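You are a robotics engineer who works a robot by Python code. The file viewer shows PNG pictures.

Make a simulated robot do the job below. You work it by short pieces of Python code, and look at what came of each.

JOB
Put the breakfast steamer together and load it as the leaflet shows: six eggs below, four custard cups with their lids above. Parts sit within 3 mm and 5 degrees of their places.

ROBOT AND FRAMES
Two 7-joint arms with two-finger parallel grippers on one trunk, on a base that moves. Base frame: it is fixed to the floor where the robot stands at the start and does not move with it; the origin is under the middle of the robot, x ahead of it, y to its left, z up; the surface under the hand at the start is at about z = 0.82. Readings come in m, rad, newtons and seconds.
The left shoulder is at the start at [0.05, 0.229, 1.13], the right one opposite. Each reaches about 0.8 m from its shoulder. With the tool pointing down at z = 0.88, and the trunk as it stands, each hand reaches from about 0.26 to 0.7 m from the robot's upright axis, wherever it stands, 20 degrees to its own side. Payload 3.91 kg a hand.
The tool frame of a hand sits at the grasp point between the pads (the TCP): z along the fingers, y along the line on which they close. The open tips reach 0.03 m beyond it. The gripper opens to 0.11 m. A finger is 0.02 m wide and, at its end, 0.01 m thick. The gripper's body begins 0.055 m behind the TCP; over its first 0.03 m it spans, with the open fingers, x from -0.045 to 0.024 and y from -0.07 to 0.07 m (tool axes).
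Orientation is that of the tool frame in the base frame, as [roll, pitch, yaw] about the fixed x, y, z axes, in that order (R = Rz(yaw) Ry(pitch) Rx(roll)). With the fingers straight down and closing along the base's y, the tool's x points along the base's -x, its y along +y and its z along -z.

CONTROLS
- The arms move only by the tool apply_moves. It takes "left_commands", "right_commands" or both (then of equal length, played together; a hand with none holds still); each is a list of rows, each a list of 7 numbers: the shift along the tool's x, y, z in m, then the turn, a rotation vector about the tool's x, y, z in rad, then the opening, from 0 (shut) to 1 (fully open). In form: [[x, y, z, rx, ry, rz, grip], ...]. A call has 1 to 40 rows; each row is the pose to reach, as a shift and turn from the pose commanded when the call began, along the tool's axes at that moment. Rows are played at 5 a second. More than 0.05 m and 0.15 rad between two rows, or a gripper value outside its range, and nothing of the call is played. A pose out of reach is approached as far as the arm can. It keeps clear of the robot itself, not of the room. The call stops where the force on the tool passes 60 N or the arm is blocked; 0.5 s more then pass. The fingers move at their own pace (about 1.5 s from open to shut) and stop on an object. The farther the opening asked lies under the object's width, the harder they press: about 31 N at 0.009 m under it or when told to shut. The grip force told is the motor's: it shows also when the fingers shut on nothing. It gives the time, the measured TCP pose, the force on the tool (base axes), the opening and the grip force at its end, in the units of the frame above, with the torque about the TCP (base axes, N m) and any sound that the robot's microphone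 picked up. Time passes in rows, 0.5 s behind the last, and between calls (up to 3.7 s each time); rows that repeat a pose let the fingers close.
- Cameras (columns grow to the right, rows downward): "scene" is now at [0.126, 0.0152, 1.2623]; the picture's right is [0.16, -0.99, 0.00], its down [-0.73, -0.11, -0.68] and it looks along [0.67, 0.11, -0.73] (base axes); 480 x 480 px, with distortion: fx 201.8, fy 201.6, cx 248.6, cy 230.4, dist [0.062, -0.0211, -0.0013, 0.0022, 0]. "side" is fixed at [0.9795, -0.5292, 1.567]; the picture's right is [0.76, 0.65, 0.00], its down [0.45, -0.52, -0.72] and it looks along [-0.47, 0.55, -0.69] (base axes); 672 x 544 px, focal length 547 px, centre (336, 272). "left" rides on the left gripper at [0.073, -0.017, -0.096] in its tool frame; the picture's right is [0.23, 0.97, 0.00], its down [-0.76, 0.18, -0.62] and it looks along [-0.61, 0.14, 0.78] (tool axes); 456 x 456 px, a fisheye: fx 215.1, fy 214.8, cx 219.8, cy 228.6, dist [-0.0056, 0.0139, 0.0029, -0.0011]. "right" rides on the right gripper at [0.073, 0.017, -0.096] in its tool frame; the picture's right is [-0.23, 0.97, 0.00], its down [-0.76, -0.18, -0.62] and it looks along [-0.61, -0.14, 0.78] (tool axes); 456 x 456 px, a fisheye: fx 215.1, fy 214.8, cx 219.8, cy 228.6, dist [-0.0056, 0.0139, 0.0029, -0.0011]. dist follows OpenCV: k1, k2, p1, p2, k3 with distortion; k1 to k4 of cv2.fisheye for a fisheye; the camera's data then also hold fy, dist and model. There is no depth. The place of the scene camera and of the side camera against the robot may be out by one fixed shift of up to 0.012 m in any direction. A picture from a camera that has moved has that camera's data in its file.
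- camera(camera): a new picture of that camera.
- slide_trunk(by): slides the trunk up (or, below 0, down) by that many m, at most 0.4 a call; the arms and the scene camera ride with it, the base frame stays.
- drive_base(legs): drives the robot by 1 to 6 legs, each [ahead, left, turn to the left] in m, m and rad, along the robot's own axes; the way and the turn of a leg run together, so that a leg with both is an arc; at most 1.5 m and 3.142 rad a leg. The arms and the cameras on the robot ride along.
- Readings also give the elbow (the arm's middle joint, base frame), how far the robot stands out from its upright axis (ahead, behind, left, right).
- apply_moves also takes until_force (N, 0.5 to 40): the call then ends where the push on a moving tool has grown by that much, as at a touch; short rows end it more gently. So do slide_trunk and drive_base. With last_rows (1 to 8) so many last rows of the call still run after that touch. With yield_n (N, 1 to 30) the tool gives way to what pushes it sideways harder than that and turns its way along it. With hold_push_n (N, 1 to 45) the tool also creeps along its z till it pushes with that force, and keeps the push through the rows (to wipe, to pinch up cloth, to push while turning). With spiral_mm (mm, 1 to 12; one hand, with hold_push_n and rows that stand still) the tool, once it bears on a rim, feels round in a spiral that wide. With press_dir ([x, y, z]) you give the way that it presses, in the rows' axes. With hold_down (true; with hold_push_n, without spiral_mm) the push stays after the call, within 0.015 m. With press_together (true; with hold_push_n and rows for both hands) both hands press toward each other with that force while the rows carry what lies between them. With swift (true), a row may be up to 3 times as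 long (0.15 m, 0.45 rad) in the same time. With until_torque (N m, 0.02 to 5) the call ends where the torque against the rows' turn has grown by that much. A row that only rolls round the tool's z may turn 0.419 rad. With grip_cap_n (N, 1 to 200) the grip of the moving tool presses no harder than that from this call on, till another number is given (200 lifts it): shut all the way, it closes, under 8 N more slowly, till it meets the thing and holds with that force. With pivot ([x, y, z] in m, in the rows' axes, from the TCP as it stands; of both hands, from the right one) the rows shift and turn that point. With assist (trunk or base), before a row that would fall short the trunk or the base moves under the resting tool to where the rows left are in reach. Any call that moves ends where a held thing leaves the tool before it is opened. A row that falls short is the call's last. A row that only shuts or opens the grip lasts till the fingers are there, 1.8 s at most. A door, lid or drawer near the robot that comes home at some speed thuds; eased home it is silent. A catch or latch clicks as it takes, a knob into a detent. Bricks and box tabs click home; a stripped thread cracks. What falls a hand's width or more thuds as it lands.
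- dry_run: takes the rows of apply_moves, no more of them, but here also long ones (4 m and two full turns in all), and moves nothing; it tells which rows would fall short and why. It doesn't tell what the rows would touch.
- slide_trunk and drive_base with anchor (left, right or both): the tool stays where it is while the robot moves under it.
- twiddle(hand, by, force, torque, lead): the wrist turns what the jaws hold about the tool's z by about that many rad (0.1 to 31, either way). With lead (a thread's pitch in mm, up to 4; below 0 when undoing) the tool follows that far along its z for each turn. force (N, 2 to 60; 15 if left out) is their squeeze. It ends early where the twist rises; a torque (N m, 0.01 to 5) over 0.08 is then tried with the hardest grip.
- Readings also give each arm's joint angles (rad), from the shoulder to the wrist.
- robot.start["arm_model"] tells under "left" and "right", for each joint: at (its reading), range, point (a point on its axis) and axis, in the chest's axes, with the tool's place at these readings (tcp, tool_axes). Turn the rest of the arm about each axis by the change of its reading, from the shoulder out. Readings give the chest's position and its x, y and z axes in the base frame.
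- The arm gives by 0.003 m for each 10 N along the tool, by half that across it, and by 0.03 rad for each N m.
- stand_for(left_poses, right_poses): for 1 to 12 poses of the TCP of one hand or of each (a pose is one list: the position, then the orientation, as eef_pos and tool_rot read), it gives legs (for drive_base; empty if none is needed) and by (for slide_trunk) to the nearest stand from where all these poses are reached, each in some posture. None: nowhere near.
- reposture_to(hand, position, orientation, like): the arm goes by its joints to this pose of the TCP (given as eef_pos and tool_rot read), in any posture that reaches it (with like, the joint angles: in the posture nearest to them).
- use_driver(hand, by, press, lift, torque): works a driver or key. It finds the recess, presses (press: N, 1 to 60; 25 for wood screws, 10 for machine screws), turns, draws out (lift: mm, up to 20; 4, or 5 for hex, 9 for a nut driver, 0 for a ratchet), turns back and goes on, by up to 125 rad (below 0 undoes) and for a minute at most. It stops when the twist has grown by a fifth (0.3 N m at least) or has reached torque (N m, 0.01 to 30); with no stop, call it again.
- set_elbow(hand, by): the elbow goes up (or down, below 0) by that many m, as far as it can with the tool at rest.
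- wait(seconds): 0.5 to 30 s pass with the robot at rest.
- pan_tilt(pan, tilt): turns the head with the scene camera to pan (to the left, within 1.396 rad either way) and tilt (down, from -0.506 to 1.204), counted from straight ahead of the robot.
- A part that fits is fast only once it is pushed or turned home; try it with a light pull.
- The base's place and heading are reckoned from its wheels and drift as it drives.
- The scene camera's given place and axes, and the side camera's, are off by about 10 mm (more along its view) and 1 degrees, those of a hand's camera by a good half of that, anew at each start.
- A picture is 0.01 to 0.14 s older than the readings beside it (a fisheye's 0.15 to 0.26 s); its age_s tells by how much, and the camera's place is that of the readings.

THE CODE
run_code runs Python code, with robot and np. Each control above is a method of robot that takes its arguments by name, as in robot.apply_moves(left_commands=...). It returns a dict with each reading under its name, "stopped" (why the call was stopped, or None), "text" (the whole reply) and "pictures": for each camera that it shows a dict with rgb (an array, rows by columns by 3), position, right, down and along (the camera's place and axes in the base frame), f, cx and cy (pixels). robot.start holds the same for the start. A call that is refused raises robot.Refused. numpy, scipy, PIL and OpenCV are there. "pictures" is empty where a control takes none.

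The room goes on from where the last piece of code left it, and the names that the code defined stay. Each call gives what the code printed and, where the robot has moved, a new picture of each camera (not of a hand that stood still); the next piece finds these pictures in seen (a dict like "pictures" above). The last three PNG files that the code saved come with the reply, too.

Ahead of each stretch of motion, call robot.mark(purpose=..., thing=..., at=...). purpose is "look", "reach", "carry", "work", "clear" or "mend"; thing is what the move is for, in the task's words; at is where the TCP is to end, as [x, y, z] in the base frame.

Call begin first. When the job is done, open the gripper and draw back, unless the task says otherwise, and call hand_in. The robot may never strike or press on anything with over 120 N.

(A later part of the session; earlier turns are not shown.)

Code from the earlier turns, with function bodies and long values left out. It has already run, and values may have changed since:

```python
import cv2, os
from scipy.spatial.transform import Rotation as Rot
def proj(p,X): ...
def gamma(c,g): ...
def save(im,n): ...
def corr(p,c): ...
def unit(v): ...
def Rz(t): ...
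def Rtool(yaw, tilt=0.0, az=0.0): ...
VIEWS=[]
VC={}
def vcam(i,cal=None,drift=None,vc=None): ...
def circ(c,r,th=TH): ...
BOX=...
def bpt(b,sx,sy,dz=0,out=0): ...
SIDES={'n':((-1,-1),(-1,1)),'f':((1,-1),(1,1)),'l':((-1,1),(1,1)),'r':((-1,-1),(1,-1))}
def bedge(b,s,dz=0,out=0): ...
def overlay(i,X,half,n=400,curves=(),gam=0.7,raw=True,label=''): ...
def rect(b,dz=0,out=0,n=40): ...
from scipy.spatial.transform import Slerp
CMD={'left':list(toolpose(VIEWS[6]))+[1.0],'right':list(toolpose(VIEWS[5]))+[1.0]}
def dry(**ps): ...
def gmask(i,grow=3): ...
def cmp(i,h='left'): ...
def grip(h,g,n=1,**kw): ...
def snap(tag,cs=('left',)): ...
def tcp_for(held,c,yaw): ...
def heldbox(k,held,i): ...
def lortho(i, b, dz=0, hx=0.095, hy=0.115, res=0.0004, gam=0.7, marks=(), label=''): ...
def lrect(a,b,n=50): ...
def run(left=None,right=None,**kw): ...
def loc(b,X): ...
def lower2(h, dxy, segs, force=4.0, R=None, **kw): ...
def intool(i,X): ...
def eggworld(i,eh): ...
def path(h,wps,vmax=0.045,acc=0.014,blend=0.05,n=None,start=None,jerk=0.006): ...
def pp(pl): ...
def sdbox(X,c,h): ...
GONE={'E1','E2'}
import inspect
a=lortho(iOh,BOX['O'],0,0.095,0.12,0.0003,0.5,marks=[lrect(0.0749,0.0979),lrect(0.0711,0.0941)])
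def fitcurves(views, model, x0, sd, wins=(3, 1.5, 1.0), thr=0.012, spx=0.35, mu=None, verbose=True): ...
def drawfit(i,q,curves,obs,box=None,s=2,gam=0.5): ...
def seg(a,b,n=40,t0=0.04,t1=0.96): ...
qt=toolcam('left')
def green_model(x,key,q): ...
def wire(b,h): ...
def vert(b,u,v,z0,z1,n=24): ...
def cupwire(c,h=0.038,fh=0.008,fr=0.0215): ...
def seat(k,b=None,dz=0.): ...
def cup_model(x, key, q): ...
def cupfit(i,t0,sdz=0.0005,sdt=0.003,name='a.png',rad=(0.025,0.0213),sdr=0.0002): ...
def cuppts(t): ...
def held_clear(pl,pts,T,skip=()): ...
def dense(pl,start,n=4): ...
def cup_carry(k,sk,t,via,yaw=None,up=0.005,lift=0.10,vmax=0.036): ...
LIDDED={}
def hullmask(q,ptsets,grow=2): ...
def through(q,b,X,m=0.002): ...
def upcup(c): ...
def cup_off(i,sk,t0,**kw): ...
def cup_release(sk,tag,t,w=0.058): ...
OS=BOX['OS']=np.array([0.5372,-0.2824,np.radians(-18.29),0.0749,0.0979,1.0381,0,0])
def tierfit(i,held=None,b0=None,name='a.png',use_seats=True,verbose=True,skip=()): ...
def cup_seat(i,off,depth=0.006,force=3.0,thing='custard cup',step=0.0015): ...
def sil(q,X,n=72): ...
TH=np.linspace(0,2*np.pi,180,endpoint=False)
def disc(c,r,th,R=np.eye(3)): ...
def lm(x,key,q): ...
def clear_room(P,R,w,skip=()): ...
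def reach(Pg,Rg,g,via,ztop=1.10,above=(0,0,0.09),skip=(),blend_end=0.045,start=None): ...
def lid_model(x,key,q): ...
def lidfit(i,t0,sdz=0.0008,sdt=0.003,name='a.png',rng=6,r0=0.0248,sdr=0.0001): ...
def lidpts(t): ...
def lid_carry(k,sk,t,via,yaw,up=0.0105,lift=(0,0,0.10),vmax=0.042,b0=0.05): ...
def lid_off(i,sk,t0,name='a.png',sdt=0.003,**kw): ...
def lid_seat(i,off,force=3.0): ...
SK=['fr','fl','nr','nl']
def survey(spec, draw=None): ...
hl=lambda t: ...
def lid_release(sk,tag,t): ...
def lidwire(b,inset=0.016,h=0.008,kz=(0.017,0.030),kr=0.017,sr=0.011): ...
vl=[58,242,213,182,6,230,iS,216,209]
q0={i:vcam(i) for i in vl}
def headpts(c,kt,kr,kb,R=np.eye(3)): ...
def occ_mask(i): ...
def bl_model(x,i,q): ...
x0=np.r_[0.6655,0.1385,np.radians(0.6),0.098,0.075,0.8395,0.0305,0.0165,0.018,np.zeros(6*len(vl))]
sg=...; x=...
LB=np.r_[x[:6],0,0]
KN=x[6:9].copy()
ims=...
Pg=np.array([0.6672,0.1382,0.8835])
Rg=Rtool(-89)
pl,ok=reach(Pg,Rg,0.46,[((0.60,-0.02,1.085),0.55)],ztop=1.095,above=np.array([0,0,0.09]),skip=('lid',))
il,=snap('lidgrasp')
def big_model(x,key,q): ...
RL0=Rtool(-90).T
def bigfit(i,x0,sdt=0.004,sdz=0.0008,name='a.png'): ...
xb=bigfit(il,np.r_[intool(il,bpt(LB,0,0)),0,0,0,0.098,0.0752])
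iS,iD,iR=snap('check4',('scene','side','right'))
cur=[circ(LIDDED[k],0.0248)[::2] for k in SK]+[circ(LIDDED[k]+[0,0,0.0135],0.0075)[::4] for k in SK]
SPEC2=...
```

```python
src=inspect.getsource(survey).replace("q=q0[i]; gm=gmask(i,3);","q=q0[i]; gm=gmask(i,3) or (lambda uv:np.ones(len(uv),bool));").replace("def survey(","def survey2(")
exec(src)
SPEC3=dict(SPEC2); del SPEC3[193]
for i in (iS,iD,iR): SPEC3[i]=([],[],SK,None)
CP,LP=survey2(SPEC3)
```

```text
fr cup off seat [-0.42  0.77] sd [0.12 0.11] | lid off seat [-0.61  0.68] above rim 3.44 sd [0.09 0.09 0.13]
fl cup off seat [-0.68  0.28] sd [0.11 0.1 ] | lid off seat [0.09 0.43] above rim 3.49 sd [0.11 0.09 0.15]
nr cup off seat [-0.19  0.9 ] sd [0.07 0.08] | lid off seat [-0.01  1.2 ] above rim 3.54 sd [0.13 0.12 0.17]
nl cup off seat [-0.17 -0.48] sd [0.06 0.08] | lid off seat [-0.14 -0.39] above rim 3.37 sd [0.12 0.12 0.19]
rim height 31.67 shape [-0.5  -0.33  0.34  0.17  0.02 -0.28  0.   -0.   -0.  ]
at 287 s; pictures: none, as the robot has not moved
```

```python
robot.mark(purpose='reach',thing='steamer lid',at=CMD['left'][0].tolist())
r=grip('left',0.0,grip_cap_n=200)
il,=snap('lidheld'); VC[il]=np.zeros(6); cmp(il); iLh=il
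xb=bigfit(il,xb+[0,0.0008,0,0,0,0,0,0],name=None); xb0=xb.copy()
# the lid's own frame has x along its length; the tier's frame has y along it
RQ=Rz(-np.pi/2)
def held_of(x): return x[:3].copy(),RL0@Rot.from_rotvec(x[3:6]).as_matrix()@RQ
HL=held_of(xb*[1,1,1,0,0,1,1,1])
OS=BOX['OS']=np.array([0.5377,-0.2828,np.radians(-18.29),0.0749,0.0979,1.0381,0,0])
Ph,Rh=tcp_for(HL,bpt(OS,0,0,0.0088+0.006),OS[2]); print(Ph,np.degrees(np.arctan2(-Rh[0,1],Rh[1,1])))
P0_,R0_,_=CMD['left']; sl=Slerp([0,1],Rot.from_matrix([R0_,Rh]))
pl=path('left',[(P0_+[0,0,0.12],R0_,0),((0.60,0.02,1.125),sl(0.45).as_matrix(),0),(np.r_[Ph[:2],1.135],Rh,0),(Ph,Rh,0)],vmax=0.036,acc=0.010,blend=[0.06,0.08,0.03],jerk=0.003); pp(pl)
bp=np.vstack([lrect(0.075,0.098,40),lrect(0.071,0.094,40)-[0,0,0.0088]])@HL[1].T+HL[0]
tl=np.array([0.8657,0.0163,1.082]); bl=np.array([0.7235,0.0162,0.82]); ey=unit(tl-bl); ex=unit([0.022,-1,0]); ez=np.cross(ex,ey); Hh=np.linalg.norm(tl-bl)
res=[]
for P,R,g in dense(pl,CMD['left'],2):
    X=bp@R.T+P; res.append([sdbox((X-bl)@np.array([ex,ey,ez]).T,np.array([0.213,Hh/2,0]),np.array([0.213,Hh/2,0.003])).min(),sdbox((X-bpt(OS,0,0))@Rz(OS[2]),np.array([0,0,-0.11]),np.array([0.075,0.115,0.11])).min()])
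print((np.array(res)[1::2].T*1e3).round()); rr=dry(left=pl)
```

```text
t 287.7 left 1 rows at [0.6672 0.1381 0.8839] err mm [ 0.  -0.1  0.4] deg [ 0.23 -0.09  0.1 ] F [-0.6, 0.1, -0.4] T [-0.02, 0.05, -0.01] w 0.0331 30.9 q [1.049, 1.264, -1.604, 1.733, 1.304, -1.08, -0.569] elb [0.5067, 0.3449, 1.2194] chest 1.2764
['left_mean force: [-0.06, 0.06, -0.02]']
view 248 left lidheld
248 fused [0.6678 0.138  0.8839] eef- [-0.6  0.1  0. ] fk- [ 0.1 -0.2 -0.6] [-0.01  0.02  0.02] cmd- [-0.6  0.2 -0.4] [-0.17  0.09 -0.02]
h {'n': (60, -0.0), 'f': (58, -0.05), 'l': (60, -0.0), 'r': (27, 0.06), 'k': (21, 0.03)}
big lid in tool [-0.71  0.13 43.71] deg [-0.19 -0.09  0.13] [98.25 74.94] sd [0.08 0.09 0.12 1.07 1.31 0.53]
[ 0.537  -0.2827  1.0966] -18.41590209506318
[[  0.667   0.138   0.889 -89.      0.   ]
 [  0.667   0.138   0.904 -89.      0.   ]
 [  0.667   0.138   0.928 -89.      0.   ]
 [  0.667   0.137   0.961 -89.      0.   ]
 [  0.661   0.128   0.994 -88.472   0.   ]
 [  0.653   0.114   1.022 -82.443   0.   ]
 [  0.642   0.094   1.048 -76.667   0.   ]
 [  0.629   0.072   1.072 -71.094   0.   ]
 [  0.619   0.052   1.089 -65.065   0.   ]
 [  0.609   0.028   1.103 -59.037   0.   ]
 [  0.599  -0.002   1.115 -53.861   0.   ]
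 [  0.59   -0.035   1.123 -49.402   0.   ]
 [  0.582  -0.069   1.127 -45.317   0.   ]
 [  0.574  -0.103   1.129 -41.423   0.   ]
 [  0.567  -0.138   1.13  -37.021   0.   ]
 [  0.56   -0.172   1.131 -32.62    0.   ]
 [  0.553  -0.206   1.132 -28.218   0.   ]
 [  0.546  -0.241   1.134 -23.855   0.   ]
 [  0.54   -0.27    1.128 -19.687   0.   ]
 [  0.537  -0.282   1.113 -18.416   0.   ]
 [  0.537  -0.283   1.102 -18.416   0.   ]
 [  0.537  -0.283   1.098 -18.416   0.   ]
 [  0.537  -0.283   1.097 -18.416   0.   ]]
[[ 47.  47.  47.  46.  45.  52.  63.  77.  90. 103. 117. 130. 140. 150. 159. 169. 179. 190. 197. 194. 189. 187. 186.]
 [221. 221. 221. 220. 209. 187. 159. 131. 106.  81.  57.  37.  37.  38.  40.  41.  42.  43.  37.  22.  12.   7.   6.]]
dry {'left': 23} every row is in reach
at 288 s; pictures: scene, left, side
```

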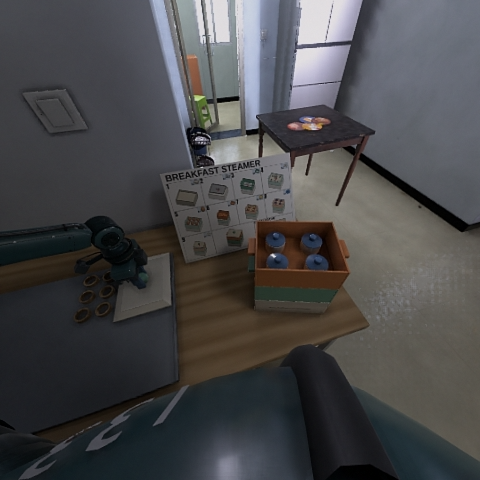

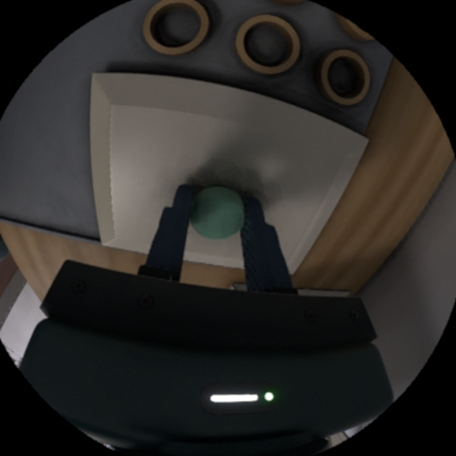

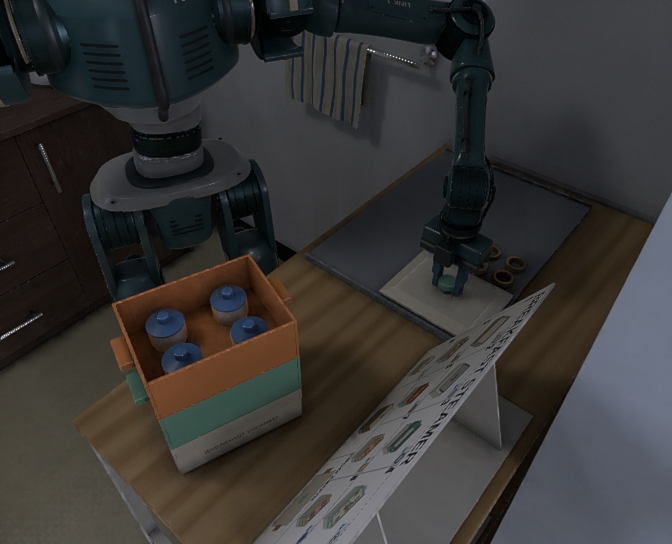

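```python
Ph,Rh=tcp_for(HL,bpt(OS,0,0,0.0088+0.008),OS[2])
pl=path('left',[(P0_+[0,0,0.12],R0_,0),((0.60,0.02,1.125),sl(0.45).as_matrix(),0),(np.r_[Ph[:2],1.137],Rh,0),(Ph,Rh,0)],vmax=0.036,acc=0.010,blend=[0.06,0.08,0.03],jerk=0.003)
robot.mark(purpose='carry',thing='steamer lid',at=Ph.tolist())
r=run(left=pl); GONE.add('lid')
iH,iR,iS,iD=snap('lidhover',('left','right','scene','side')); cmp(iH)
for i in (iH,iR,iS,iD): VC[i]=np.zeros(6)
xb=bigfit(iH,xb0,sdt=0.02)
BOX['LS']=OS.copy(); heldbox('LS',held_of(xb),iH); LS=BOX['LS']; print('by readings',(loc(OS,bpt(LS,0,0))*1e3).round(2),np.degrees([LS[2]-OS[2],LS[6],LS[7]]).round(2))
c=bpt(OS,0,0,0.0)
save(np.hstack([overlay(i,c,0.14,660,[rect(LS,n=60)]+wire(OS,0.0737),gam=0.6,raw=False) for i in (iD,iS)]),'b.png'); save(overlay(iR,c,0.15,660,[rect(LS,n=60)]+wire(OS,0.0737),gam=0.6,raw=False),'c.png')
```

```text
t 292.6 left 23 rows at [ 0.5388 -0.2831  1.0983] err mm [ 1.8 -0.4 -0.3] deg [-0.14  0.23 -0.24] F [0.0, 0.3, -1.3] T [0.02, -0.04, 0.02] w 0.0332 31.2 q [1.52, 0.141, -1.466, 1.491, 1.515, -1.662, 1.464] elb [0.5873, 0.0132, 1.2639] chest 1.2752
view 249 left lidhover
view 250 right lidhover
view 251 scene lidhover
view 252 side lidhover
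249 fused [ 0.5384 -0.2828  1.0985] eef- [ 0.4 -0.3 -0.2] fk- [ 0.2  0.2 -0.2] [ 0.05 -0.02  0.03] cmd- [-1.5  0.1  0.1] [ 0.13 -0.18  0.23]
h {'n': (54, -0.06), 'f': (58, -0.05), 'l': (60, -0.01), 'r': (26, 0.2), 'k': (19, -0.13)}
big lid in tool [-0.78  0.22 43.57] deg [-0.21  0.07  0.11] [98.24 74.93] sd [0.08 0.12 0.12 1.58 1.75 0.6 ]
by readings [ 1.41  0.27 16.8 ] [-0.24 -0.25 -0.08]
at 293 s; pictures: scene, left, side, a.png, b.png, c.png
```

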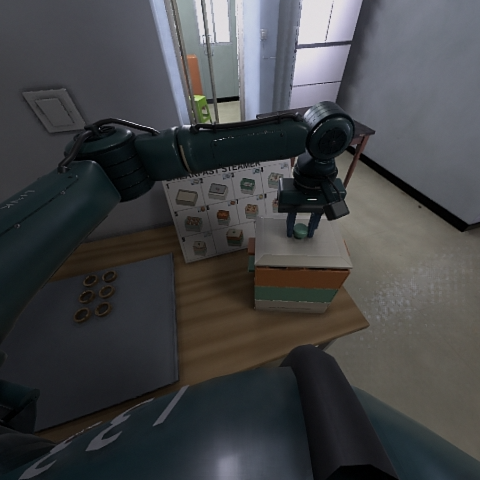

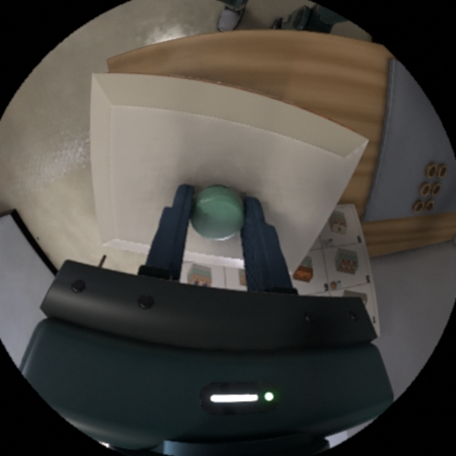

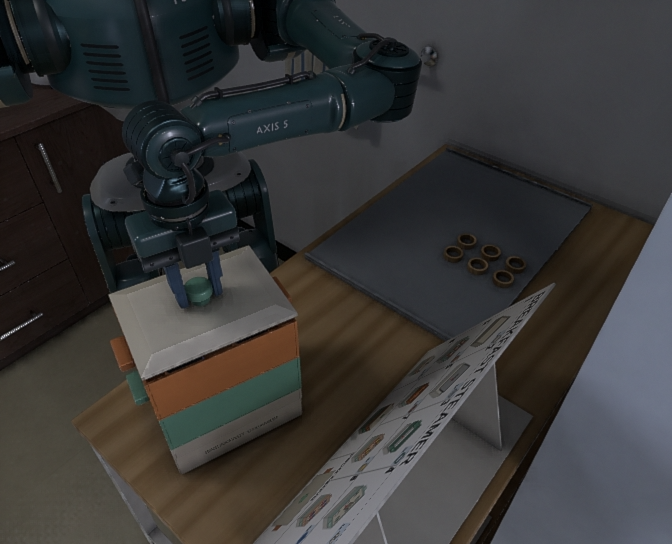

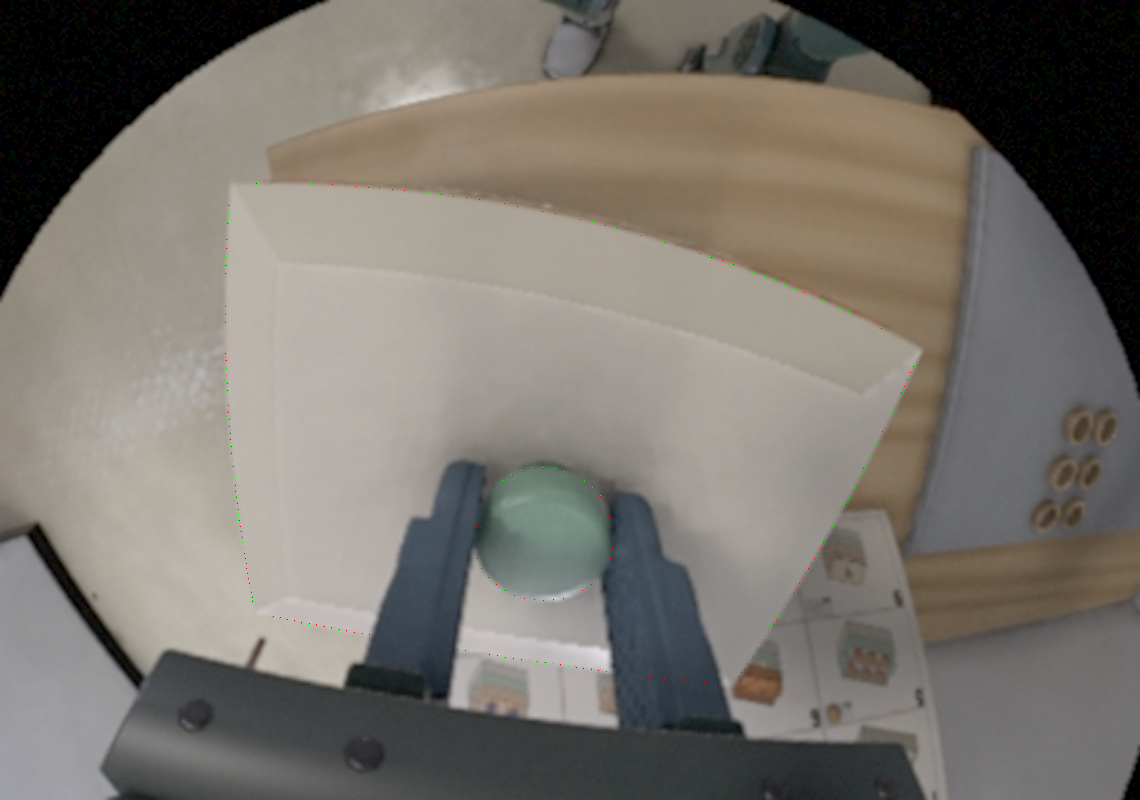

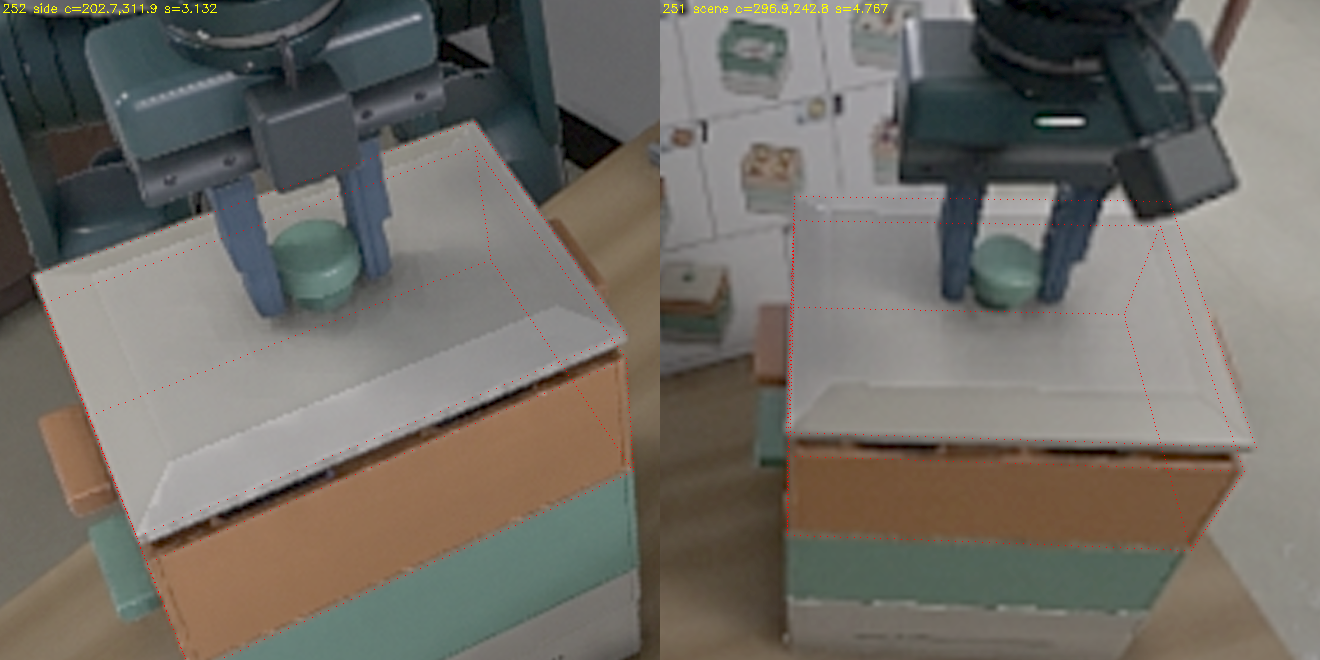

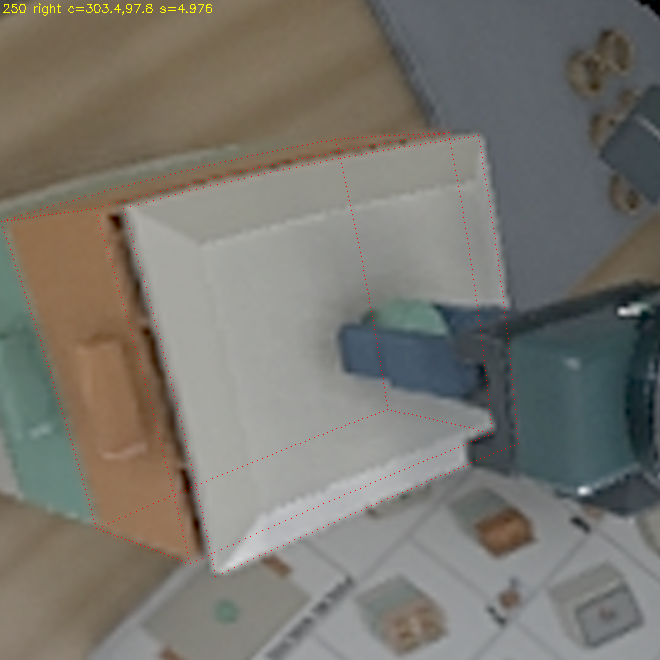

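```python
def lidstack(ids,L0,sdz=0.001,th=0.003,hand=None,name='a.png'):
    q0={i:vcam(i) for i in ids}; H=0.0737; o=OS; g=OS.copy(); g[5]-=H
    def lb(x):
        b=L0.copy(); b[3:5]=[0.0749,0.098]; b[[0,1,5,2,6,7]]+=x[:6]; return b
    def model(x,key,q):
        l=lb(x); cam=VIEWS[key]['cam']; C=[]; E=lambda b,s,dz,t0=0.05,t1=0.95:seg(*bedge(b,s,dz),40,t0,t1)
        if cam=='side':
            for nm,b in(('o',o),('g',g)): C+=[(nm+'fl',vert(b,1,1,0,-H),'edge'),(nm+'nr',vert(b,-1,-1,0,-H*0.4),'edge'),(nm+'bf',E(b,'f',-H),'edge'),(nm+'fr',vert(b,1,-1,0,-H),'edge')]
            Xn=E(l,'n',0); yy=((Xn-bpt(l,0,0))@Rz(l[2]))[:,1]
            C+=[('ln',Xn,'edge',(np.abs(yy)>0.062)|(hand is None)),('ll',E(l,'l',0),'edge'),('lf',E(l,'f',-th),'edge'),('lr',E(l,'r',-th),'edge')]
        if cam=='scene':
            for nm,b in(('o',o),('g',g)): C+=[(nm+'nr',vert(b,-1,-1,0,-H),'edge'),(nm+'nl',vert(b,-1,1,0,-H),'edge'),(nm+'bn',E(b,'n',-H),'edge')]
            C+=[('ln',E(l,'n',-th),'edge'),('lr',E(l,'r',0),'edge'),('ll',E(l,'l',0),'edge')]
        if cam=='right':
            for nm,b in(('o',o),('g',g)): C+=[(nm+'fr',vert(b,1,-1,0,-H),'edge'),(nm+'br',E(b,'r',-H),'edge')]
            C+=[('ll',E(l,'l',0),'edge'),('lf',E(l,'f',0),'edge'),('lr',E(l,'r',-th),'edge'),('ln',E(l,'n',-th),'edge')]
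        return C
    views={i:(i,(lambda x,n=n,i=i:corr(q0[i],x[6+6*n:12+6*n])),None) for n,i in enumerate(ids)}
    x,sg,obs=fitcurves(views,model,np.zeros(6+6*len(ids)),np.r_[0.002,0.002,sdz,0.01,0.003,0.003,np.tile([0.0015]*3+[0.002]*3,len(ids))],wins=(1.6,1.2,1.0))
    l=lb(x); print('lid vs orange (tier axes) mm',(loc(o,bpt(l,0,0))*1e3).round(2),'yaw',np.degrees(l[2]-o[2]).round(2),'tilt',np.degrees(l[6:]).round(2),'sd',(sg[:4]*1e3).round(2))
    ims=[]
    for i in ids:
        q=views[i][1](x); c=proj(q,bpt(o,0,0,-0.02)); h=120 if VIEWS[i]['cam']=='side' else 72
        ims.append(cv2.resize(drawfit(i,q,model(x,i,q),obs[i],(c[0]-h,c[1]-h,c[0]+h,c[1]+h),440/(2*h),0.6),(440,440)))
    if name: save(np.hstack(ims),name)
    return l
l=lidstack([iD,iS,iR],LS,hand=True)
# the near wall seen edge-on by the hand camera
q=vcam(iH); print('camera over near wall, mm',(loc(OS,q['position'])*1e3).round(1))
save(lortho(iH,LS,0,0.085,0.11,0.0002,0.6,marks=[lrect(0.0749,0.098)])[740:],'b.png')
```

```text
252 {'ofl': (24, 0.1), 'onr': (24, -0.37), 'obf': (40, 0.05), 'ofr': (24, 0.07), 'gfl': (24, -0.09), 'gnr': (24, -0.0), 'gbf': (40, -0.05), 'gfr': (24, 0.05), 'ln': (12, -0.12), 'll': (40, 0.0), 'lf': (40, 0.04), 'lr': (40, -0.05)}
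251 {'onr': (24, -0.03), 'onl': (24, -0.2), 'obn': (40, -0.05), 'gnr': (24, 0.05), 'gnl': (24, -0.05), 'gbn': (40, -0.05), 'ln': (40, 0.07), 'lr': (25, -0.05), 'll': (38, 0.05)}
250 {'ofr': (24, -0.24), 'obr': (40, -0.14), 'gfr': (24, -0.19), 'gbr': (40, 0.11), 'll': (35, -0.01), 'lf': (33, -0.02), 'lr': (38, 0.06), 'ln': (40, -0.04)}
lid vs orange (tier axes) mm [ 2.79  0.48 17.18] yaw -0.09 tilt [-0.3   0.39] sd [0.16 0.13 0.21 1.26]
camera over near wall, mm [-74.  -15.6 154. ]
at 293 s; pictures: a.png, b.png
```

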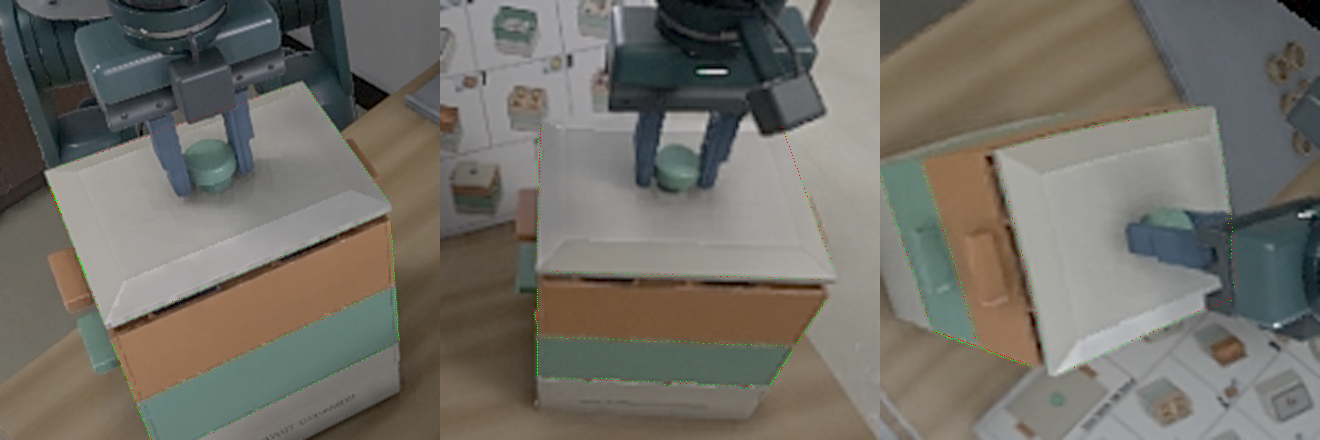

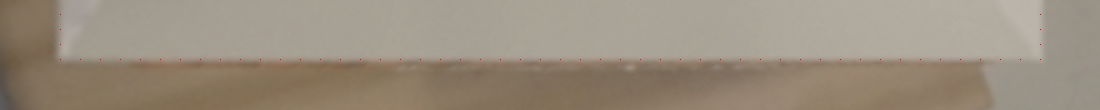

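```python
q=vcam(iH); xs=np.arange(-0.083,-0.069,0.0001); rows=[]
for y0,y1 in ((0.04,0.085),(0.0,0.04),(-0.04,0.0),(-0.07,-0.04)):
    ys=np.linspace(y0,y1,60); X,Y=np.meshgrid(xs,ys); Pw=np.stack([X,Y,np.zeros_like(X)],-1)@Rz(OS[2]).T+bpt(OS,0,0)
    uv=proj(q,Pw).astype(np.float32); im=cv2.remap(VIEWS[iH]['p']['rgb'].astype(np.float32),uv[...,0],uv[...,1],cv2.INTER_CUBIC).mean(0); rows.append(im)
import matplotlib; matplotlib.use('Agg'); import matplotlib.pyplot as plt
f,a=plt.subplots(1,4,figsize=(14,4))
for k,im in enumerate(rows):
    for c,col in enumerate('rgb'): a[k].plot(xs*1e3,im[:,c],col)
    a[k].grid()
plt.savefig('a.png'); plt.close()
save(overlay(iH,bpt(OS,-1,0),0.07,1200,[],gam=0.8,raw=False)[420:900],'b.png')
```

```text
Traceback (most recent call last):
  File "code191", line 6, in <module>
    import matplotlib; matplotlib.use('Agg'); import matplotlib.pyplot as plt
    ^^^^^^^^^^^^^^^^^
ModuleNotFoundError: No module named 'matplotlib'
at 293 s; pictures: none, as the robot has not moved
```

```python
print((xs[40:125:4]*1e3).round(1))
for im in rows: print(im[40:125:4].mean(1).round().astype(int),'\n',(im[40:125:4,0]-im[40:125:4,1]).round().astype(int))
save(overlay(iH,bpt(OS,-1,0),0.07,1200,[],gam=0.8,raw=False)[420:900],'b.png')
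```

```text
[-79.  -78.6 -78.2 -77.8 -77.4 -77.  -76.6 -76.2 -75.8 -75.4 -75.  -74.6 -74.2 -73.8 -73.4 -73.  -72.6 -72.2 -71.8 -71.4 -71.  -70.6]
[ 67  67  68  68  68  68  69  69  69  69  67  64  66  74  88 101 110 114 116 116 116 116] 
 [21 21 21 21 21 21 21 21 22 24 25 25 25 23 20 17 14 11 10  9  8  8]
[ 68  68  68  67  67  66  65  66  68  71  72  70  72  82  96 108 115 118 118 118 118 117] 
 [19 18 18 18 18 18 17 18 18 19 20 21 21 20 17 15 12 10  9  9  8  8]
[ 65  64  64  63  63  62  62  63  66  71  73  74  79  90 104 114 119 120 120 120 120 120] 
 [17 17 17 17 17 17 16 16 17 18 19 20 20 19 16 14 11 10  9  9  9  9]
[ 84  84  84  83  82  81  81  81  81  80  79  79  85  98 112 120 124 125 125 125 125 125] 
 [20 20 20 20 20 19 19 19 19 20 20 20 19 18 15 13 11 10  9  9  9  9]
at 293 s; pictures: b.png
```

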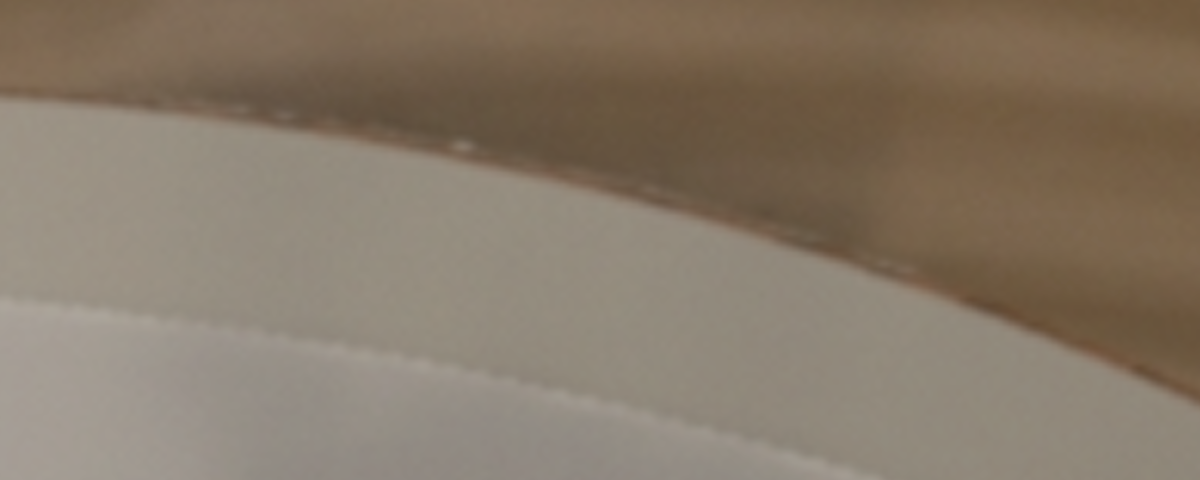

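```python
d=Rz(OS[2])@[-0.0015,-0.0003,0]; Rn=Rot.from_rotvec(Rz(OS[2])@np.radians([0.2,0,0.15])).as_matrix()@CMD['left'][1]
robot.mark(purpose='carry',thing='steamer lid',at=(CMD['left'][0]+d-[0,0,0.0138]).tolist())
r=lower2('left',d[:2],[(0.005,0.0022),(0.019,0.0014)],force=4.0,R=Rn)
iH,iR,iS,iD=snap('liddown',('left','right','scene','side')); cmp(iH)
for i in (iH,iR,iS,iD): VC[i]=np.zeros(6)
xb=bigfit(iH,xb0,sdt=0.02,name=None)
heldbox('LS',held_of(xb),iH); LS=BOX['LS']; print('by readings',(loc(OS,bpt(LS,0,0))*1e3).round(2),np.degrees([LS[2]-OS[2],LS[6],LS[7]]).round(2))
c=bpt(OS,0,0,0.0)
save(np.hstack([overlay(i,c,0.14,660,[],gam=0.6,raw=False) for i in (iD,iS)]),'b.png'); save(overlay(iR,c,0.15,660,[],gam=0.6,raw=False),'c.png')
```

```text
t 295.2 left 13 rows at [ 0.5362 -0.2834  1.0877] err mm [ 0.7 -0.9  0. ] deg [-0.01  0.31  0.18] F [0.1, 0.5, 0.9] T [-0.08, 0.04, -0.02] w 0.0332 31.1 q [1.501, 0.138, -1.478, 1.491, 1.497, -1.649, 1.475] elb [0.5829, 0.0148, 1.2581] chest 1.2751
STOPPED stopped in row 11 (left hand): the force on the tool changed by as much as was asked; the commanded pose now lies on the row's line, as far along as the tool got
view 253 left liddown
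view 254 right liddown
view 255 scene liddown
view 256 side liddown
253 fused [ 0.5365 -0.2833  1.0872] eef- [-0.3 -0.1  0.5] fk- [ 0.8  0.2 -0.2] [-0.05 -0.05  0.01] cmd- [-1.   0.8  0.5] [ 0.06 -0.21 -0.14]
h {'n': (53, -0.04), 'f': (58, -0.09), 'l': (60, 0.04), 'r': (27, 0.22), 'k': (19, -0.2)}
big lid in tool [-0.82  0.27 43.58] deg [-0.2   0.13  0.12] [98.22 74.95] sd [0.08 0.12 0.12 1.54 1.78 0.59]
by readings [-0.3  -0.57  5.52] [ 0.29 -0.06 -0.02]
at 295 s; pictures: scene, left, side, b.png, c.png
```

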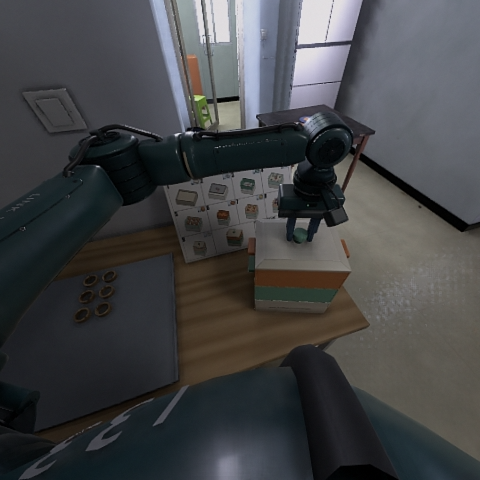

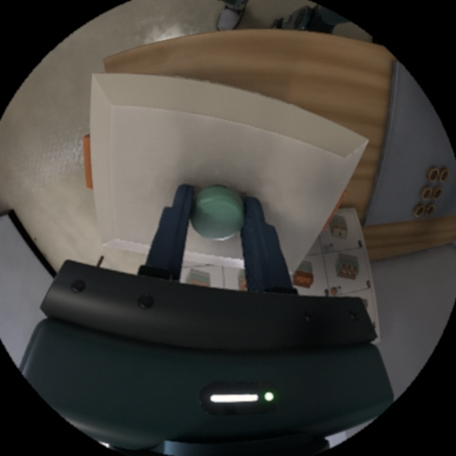

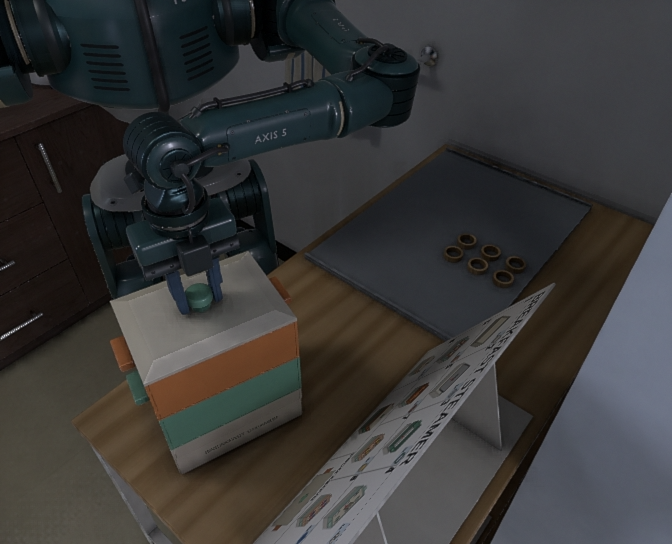

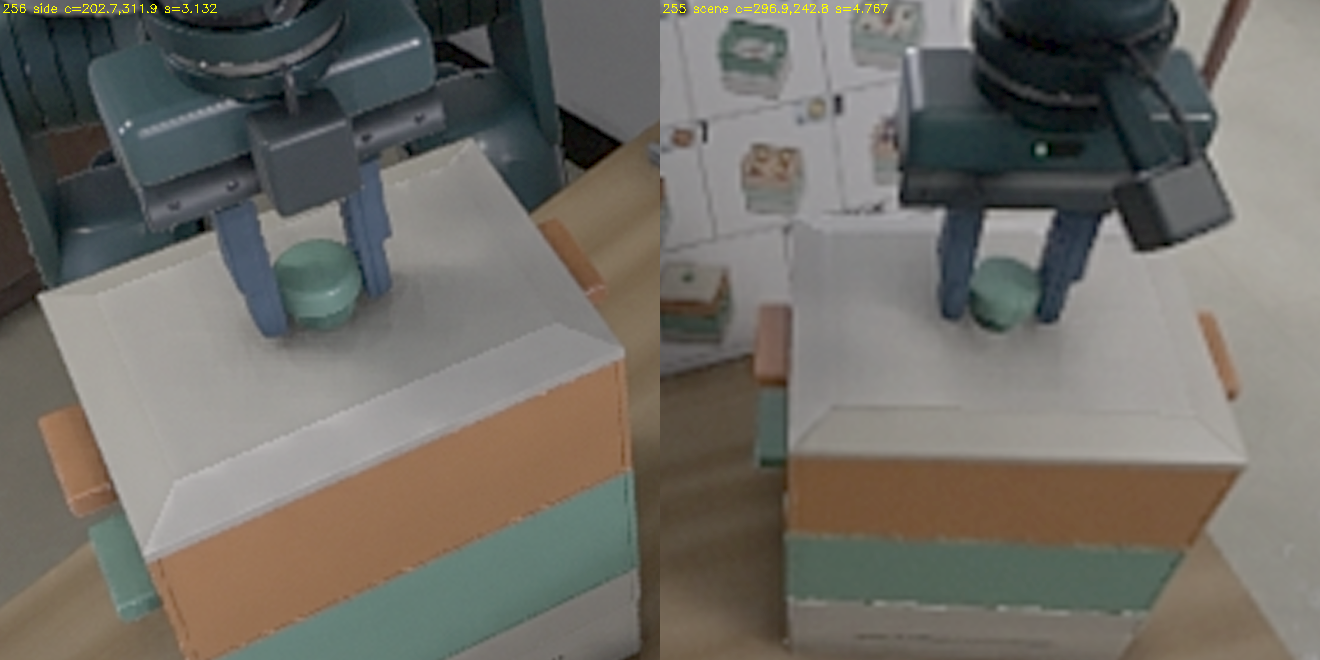

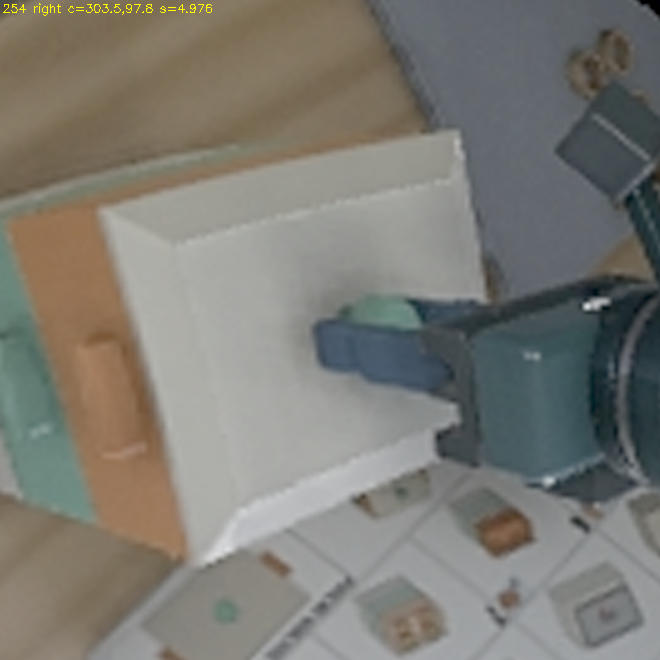

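```python
def wall_ortho(i,side,z0=-0.02,z1=0.03,res=0.0002):
    A,B=bedge(OS,side); u=unit(B-A); L=np.linalg.norm(B-A); S_,Z=np.meshgrid(np.arange(-0.01,L+0.01,res),np.arange(z1,z0,-res)); X=A+S_[...,None]*u+Z[...,None]*[0,0,1]
    uv=proj(vcam(i),X).astype(np.float32); im=gamma(cv2.remap(VIEWS[i]['p']['rgb'],uv[...,0],uv[...,1],cv2.INTER_CUBIC),0.6).copy()
    for z in np.arange(-0.01,0.0251,0.005): r_=int((z1-z)/res); cv2.line(im,(0,r_),(25,r_),(255,255,0),1); cv2.putText(im,'%d'%round(z*1e3),(27,r_+3),0,0.3,(255,255,0),1)
    return im
save(np.vstack([wall_ortho(i,'f') for i in (246,252,256)]),'a.png')
save(np.vstack([wall_ortho(i,'n') for i in (245,251,255)]),'b.png')
save(np.vstack([wall_ortho(i,'r') for i in (247,250,254)]),'c.png')
l=lidstack([iD,iS,iR],LS,th=0.004,hand=True,name=None)
```

```text
256 {'ofl': (24, -0.1), 'onr': (24, 0.15), 'obf': (40, 0.1), 'ofr': (24, -0.01), 'gfl': (24, -0.22), 'gnr': (24, 0.2), 'gbf': (40, -0.08), 'gfr': (24, 0.02), 'ln': (12, 0.01), 'll': (40, 0.1), 'lf': (40, -0.0), 'lr': (40, -0.05)}
255 {'onr': (24, -0.02), 'onl': (24, -0.15), 'obn': (40, -0.12), 'gnr': (24, 0.03), 'gnl': (24, -0.05), 'gbn': (40, -0.07), 'ln': (40, 0.1), 'lr': (29, -0.12), 'll': (40, 0.08)}
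254 {'ofr': (24, -0.3), 'obr': (40, -0.0), 'gfr': (24, -0.15), 'gbr': (40, 0.1), 'll': (25, 0.09), 'lf': (36, -0.1), 'lr': (40, -0.2), 'ln': (40, -0.05)}
lid vs orange (tier axes) mm [ 1.23 -0.02  5.98] yaw 0.25 tilt [-0.14  0.25] sd [0.16 0.13 0.21 1.28]
at 295 s; pictures: a.png, b.png, c.png
```

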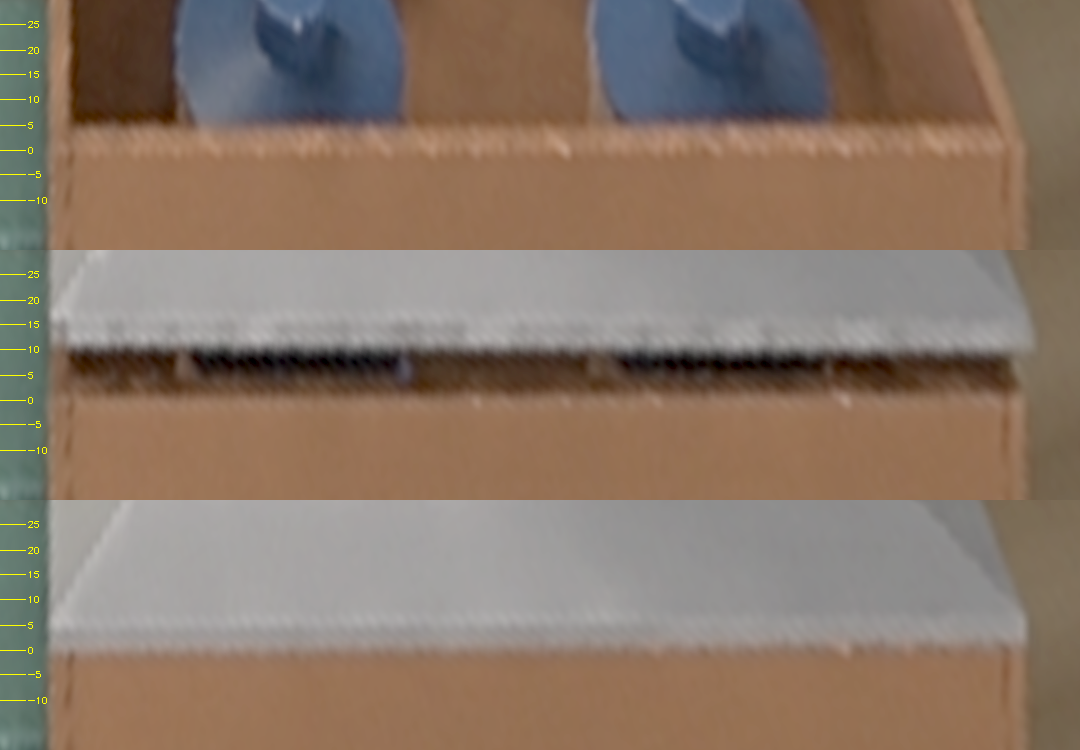

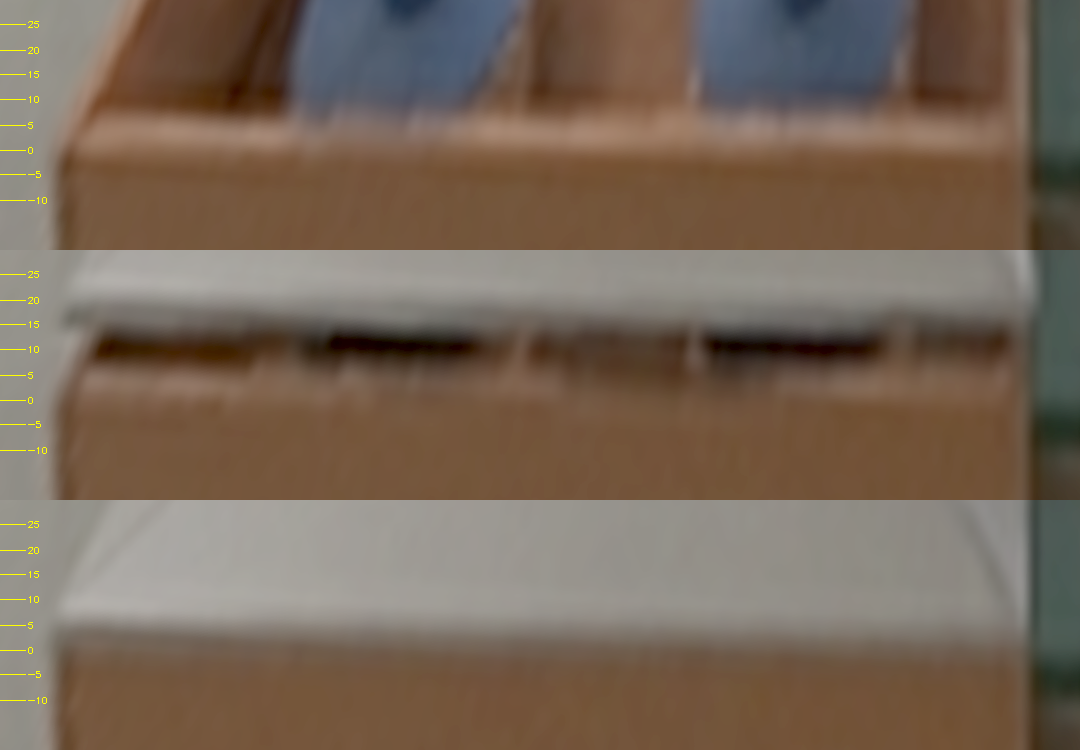

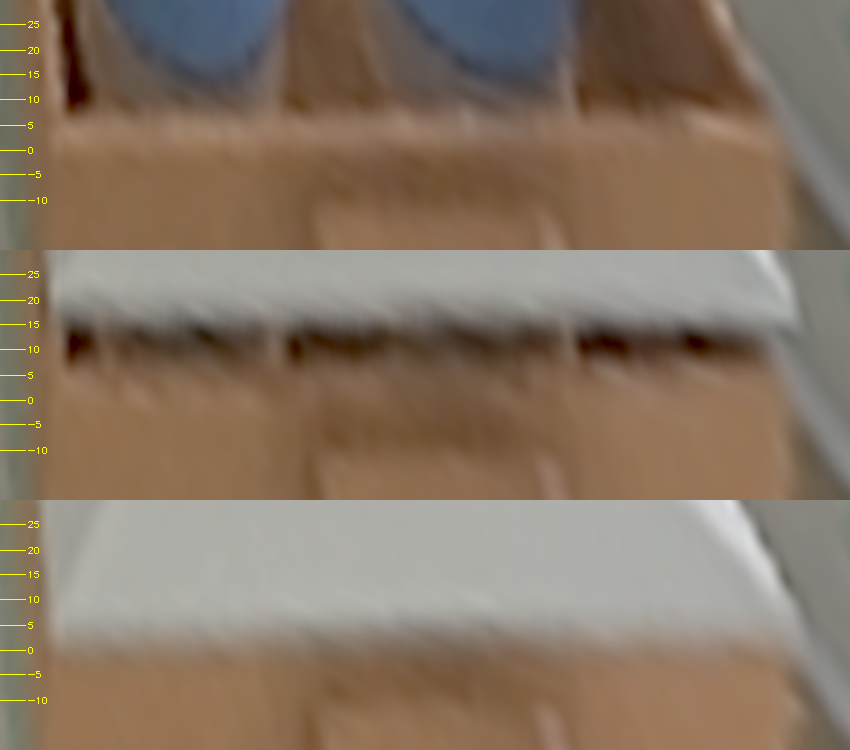

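```python
P0_,R0_,_=CMD['left']; Pe=np.array([0.55,-0.10,1.19])
pl=[(P0_,R0_,0.5)]+path('left',[(P0_+[0,0,0.09],R0_,0.75),(Pe,R0_,1.0)],blend=0.04,jerk=0.003,start=(P0_,R0_,0.5)); pp(pl)
rr=dry(left=pl); assert rr['text'].startswith('every row')
robot.mark(purpose='clear',thing='steamer lid',at=Pe.tolist())
r=run(left=pl)
iH,iR,iS,iD=snap('final',('left','right','scene','side'))
for i in (iH,iR,iS,iD): VC[i]=np.zeros(6)
l=lidstack([iD,iS,iR],LS,th=0.005,hand=None,name=None)
c=bpt(OS,0,0,-0.08)
save(np.hstack([overlay(i,c,0.2,660,[],gam=0.6,raw=False) for i in (iD,iS)]),'a.png')
save(np.vstack([wall_ortho(iD,'f',-0.012,0.015),wall_ortho(iS,'n',-0.012,0.015)]),'b.png')
save(np.hstack([overlay(iH,c,0.2,600,[],gam=0.6,raw=False),overlay(iR,c,0.2,600,[],gam=0.6,raw=False)]),'c.png')
```

```text
[[  0.535  -0.283   1.088 -18.266   0.5  ]
 [  0.535  -0.283   1.095 -18.266   0.52 ]
 [  0.535  -0.283   1.115 -18.266   0.576]
 [  0.536  -0.281   1.149 -18.266   0.68 ]
 [  0.538  -0.251   1.177 -18.266   0.794]
 [  0.541  -0.208   1.183 -18.266   0.852]
 [  0.545  -0.165   1.186 -18.266   0.91 ]
 [  0.547  -0.135   1.188 -18.266   0.953]
 [  0.549  -0.115   1.189 -18.266   0.979]
 [  0.55   -0.105   1.19  -18.266   0.993]
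 [  0.55   -0.101   1.19  -18.266   0.999]
 [  0.55   -0.1     1.19  -18.266   1.   ]]
dry {'left': 12} every row is in reach
t 298.5 left 12 rows at [ 0.551  -0.0999  1.1893] err mm [ 1.   0.1 -0.7] deg [-0.31 -0.02  0.07] F [-0.5, 0.0, 1.4] T [-0.04, -0.05, 0.0] w 0.1092 0.1 q [1.71, 0.714, -1.372, 2.025, 1.796, -1.784, 1.473] elb [0.5951, 0.1919, 1.314] chest 1.2733
view 257 left final
view 258 right final
view 259 scene final
view 260 side final
260 {'ofl': (24, -0.2), 'onr': (24, -0.04), 'obf': (40, 0.1), 'ofr': (24, 0.0), 'gfl': (24, -0.27), 'gnr': (24, 0.1), 'gbf': (40, -0.1), 'gfr': (24, 0.1), 'ln': (40, 0.05), 'll': (39, 0.15), 'lf': (40, -0.03), 'lr': (40, -0.05)}
259 {'onr': (24, -0.1), 'onl': (24, -0.1), 'obn': (40, -0.15), 'gnr': (24, 0.0), 'gnl': (24, 0.0), 'gbn': (40, -0.02), 'ln': (40, 0.15), 'lr': (28, -0.23), 'll': (40, 0.25)}
258 {'ofr': (24, -0.45), 'obr': (40, 0.05), 'gfr': (24, -0.25), 'gbr': (40, -0.03), 'll': (40, 0.15), 'lf': (40, -0.1), 'lr': (40, -0.4), 'ln': (40, -0.0)}
lid vs orange (tier axes) mm [1.32 0.2  6.68] yaw 0.24 tilt [-0.19  0.06] sd [0.15 0.13 0.21 1.29]
at 298 s; pictures: scene, left, side, a.png, b.png, c.png
```

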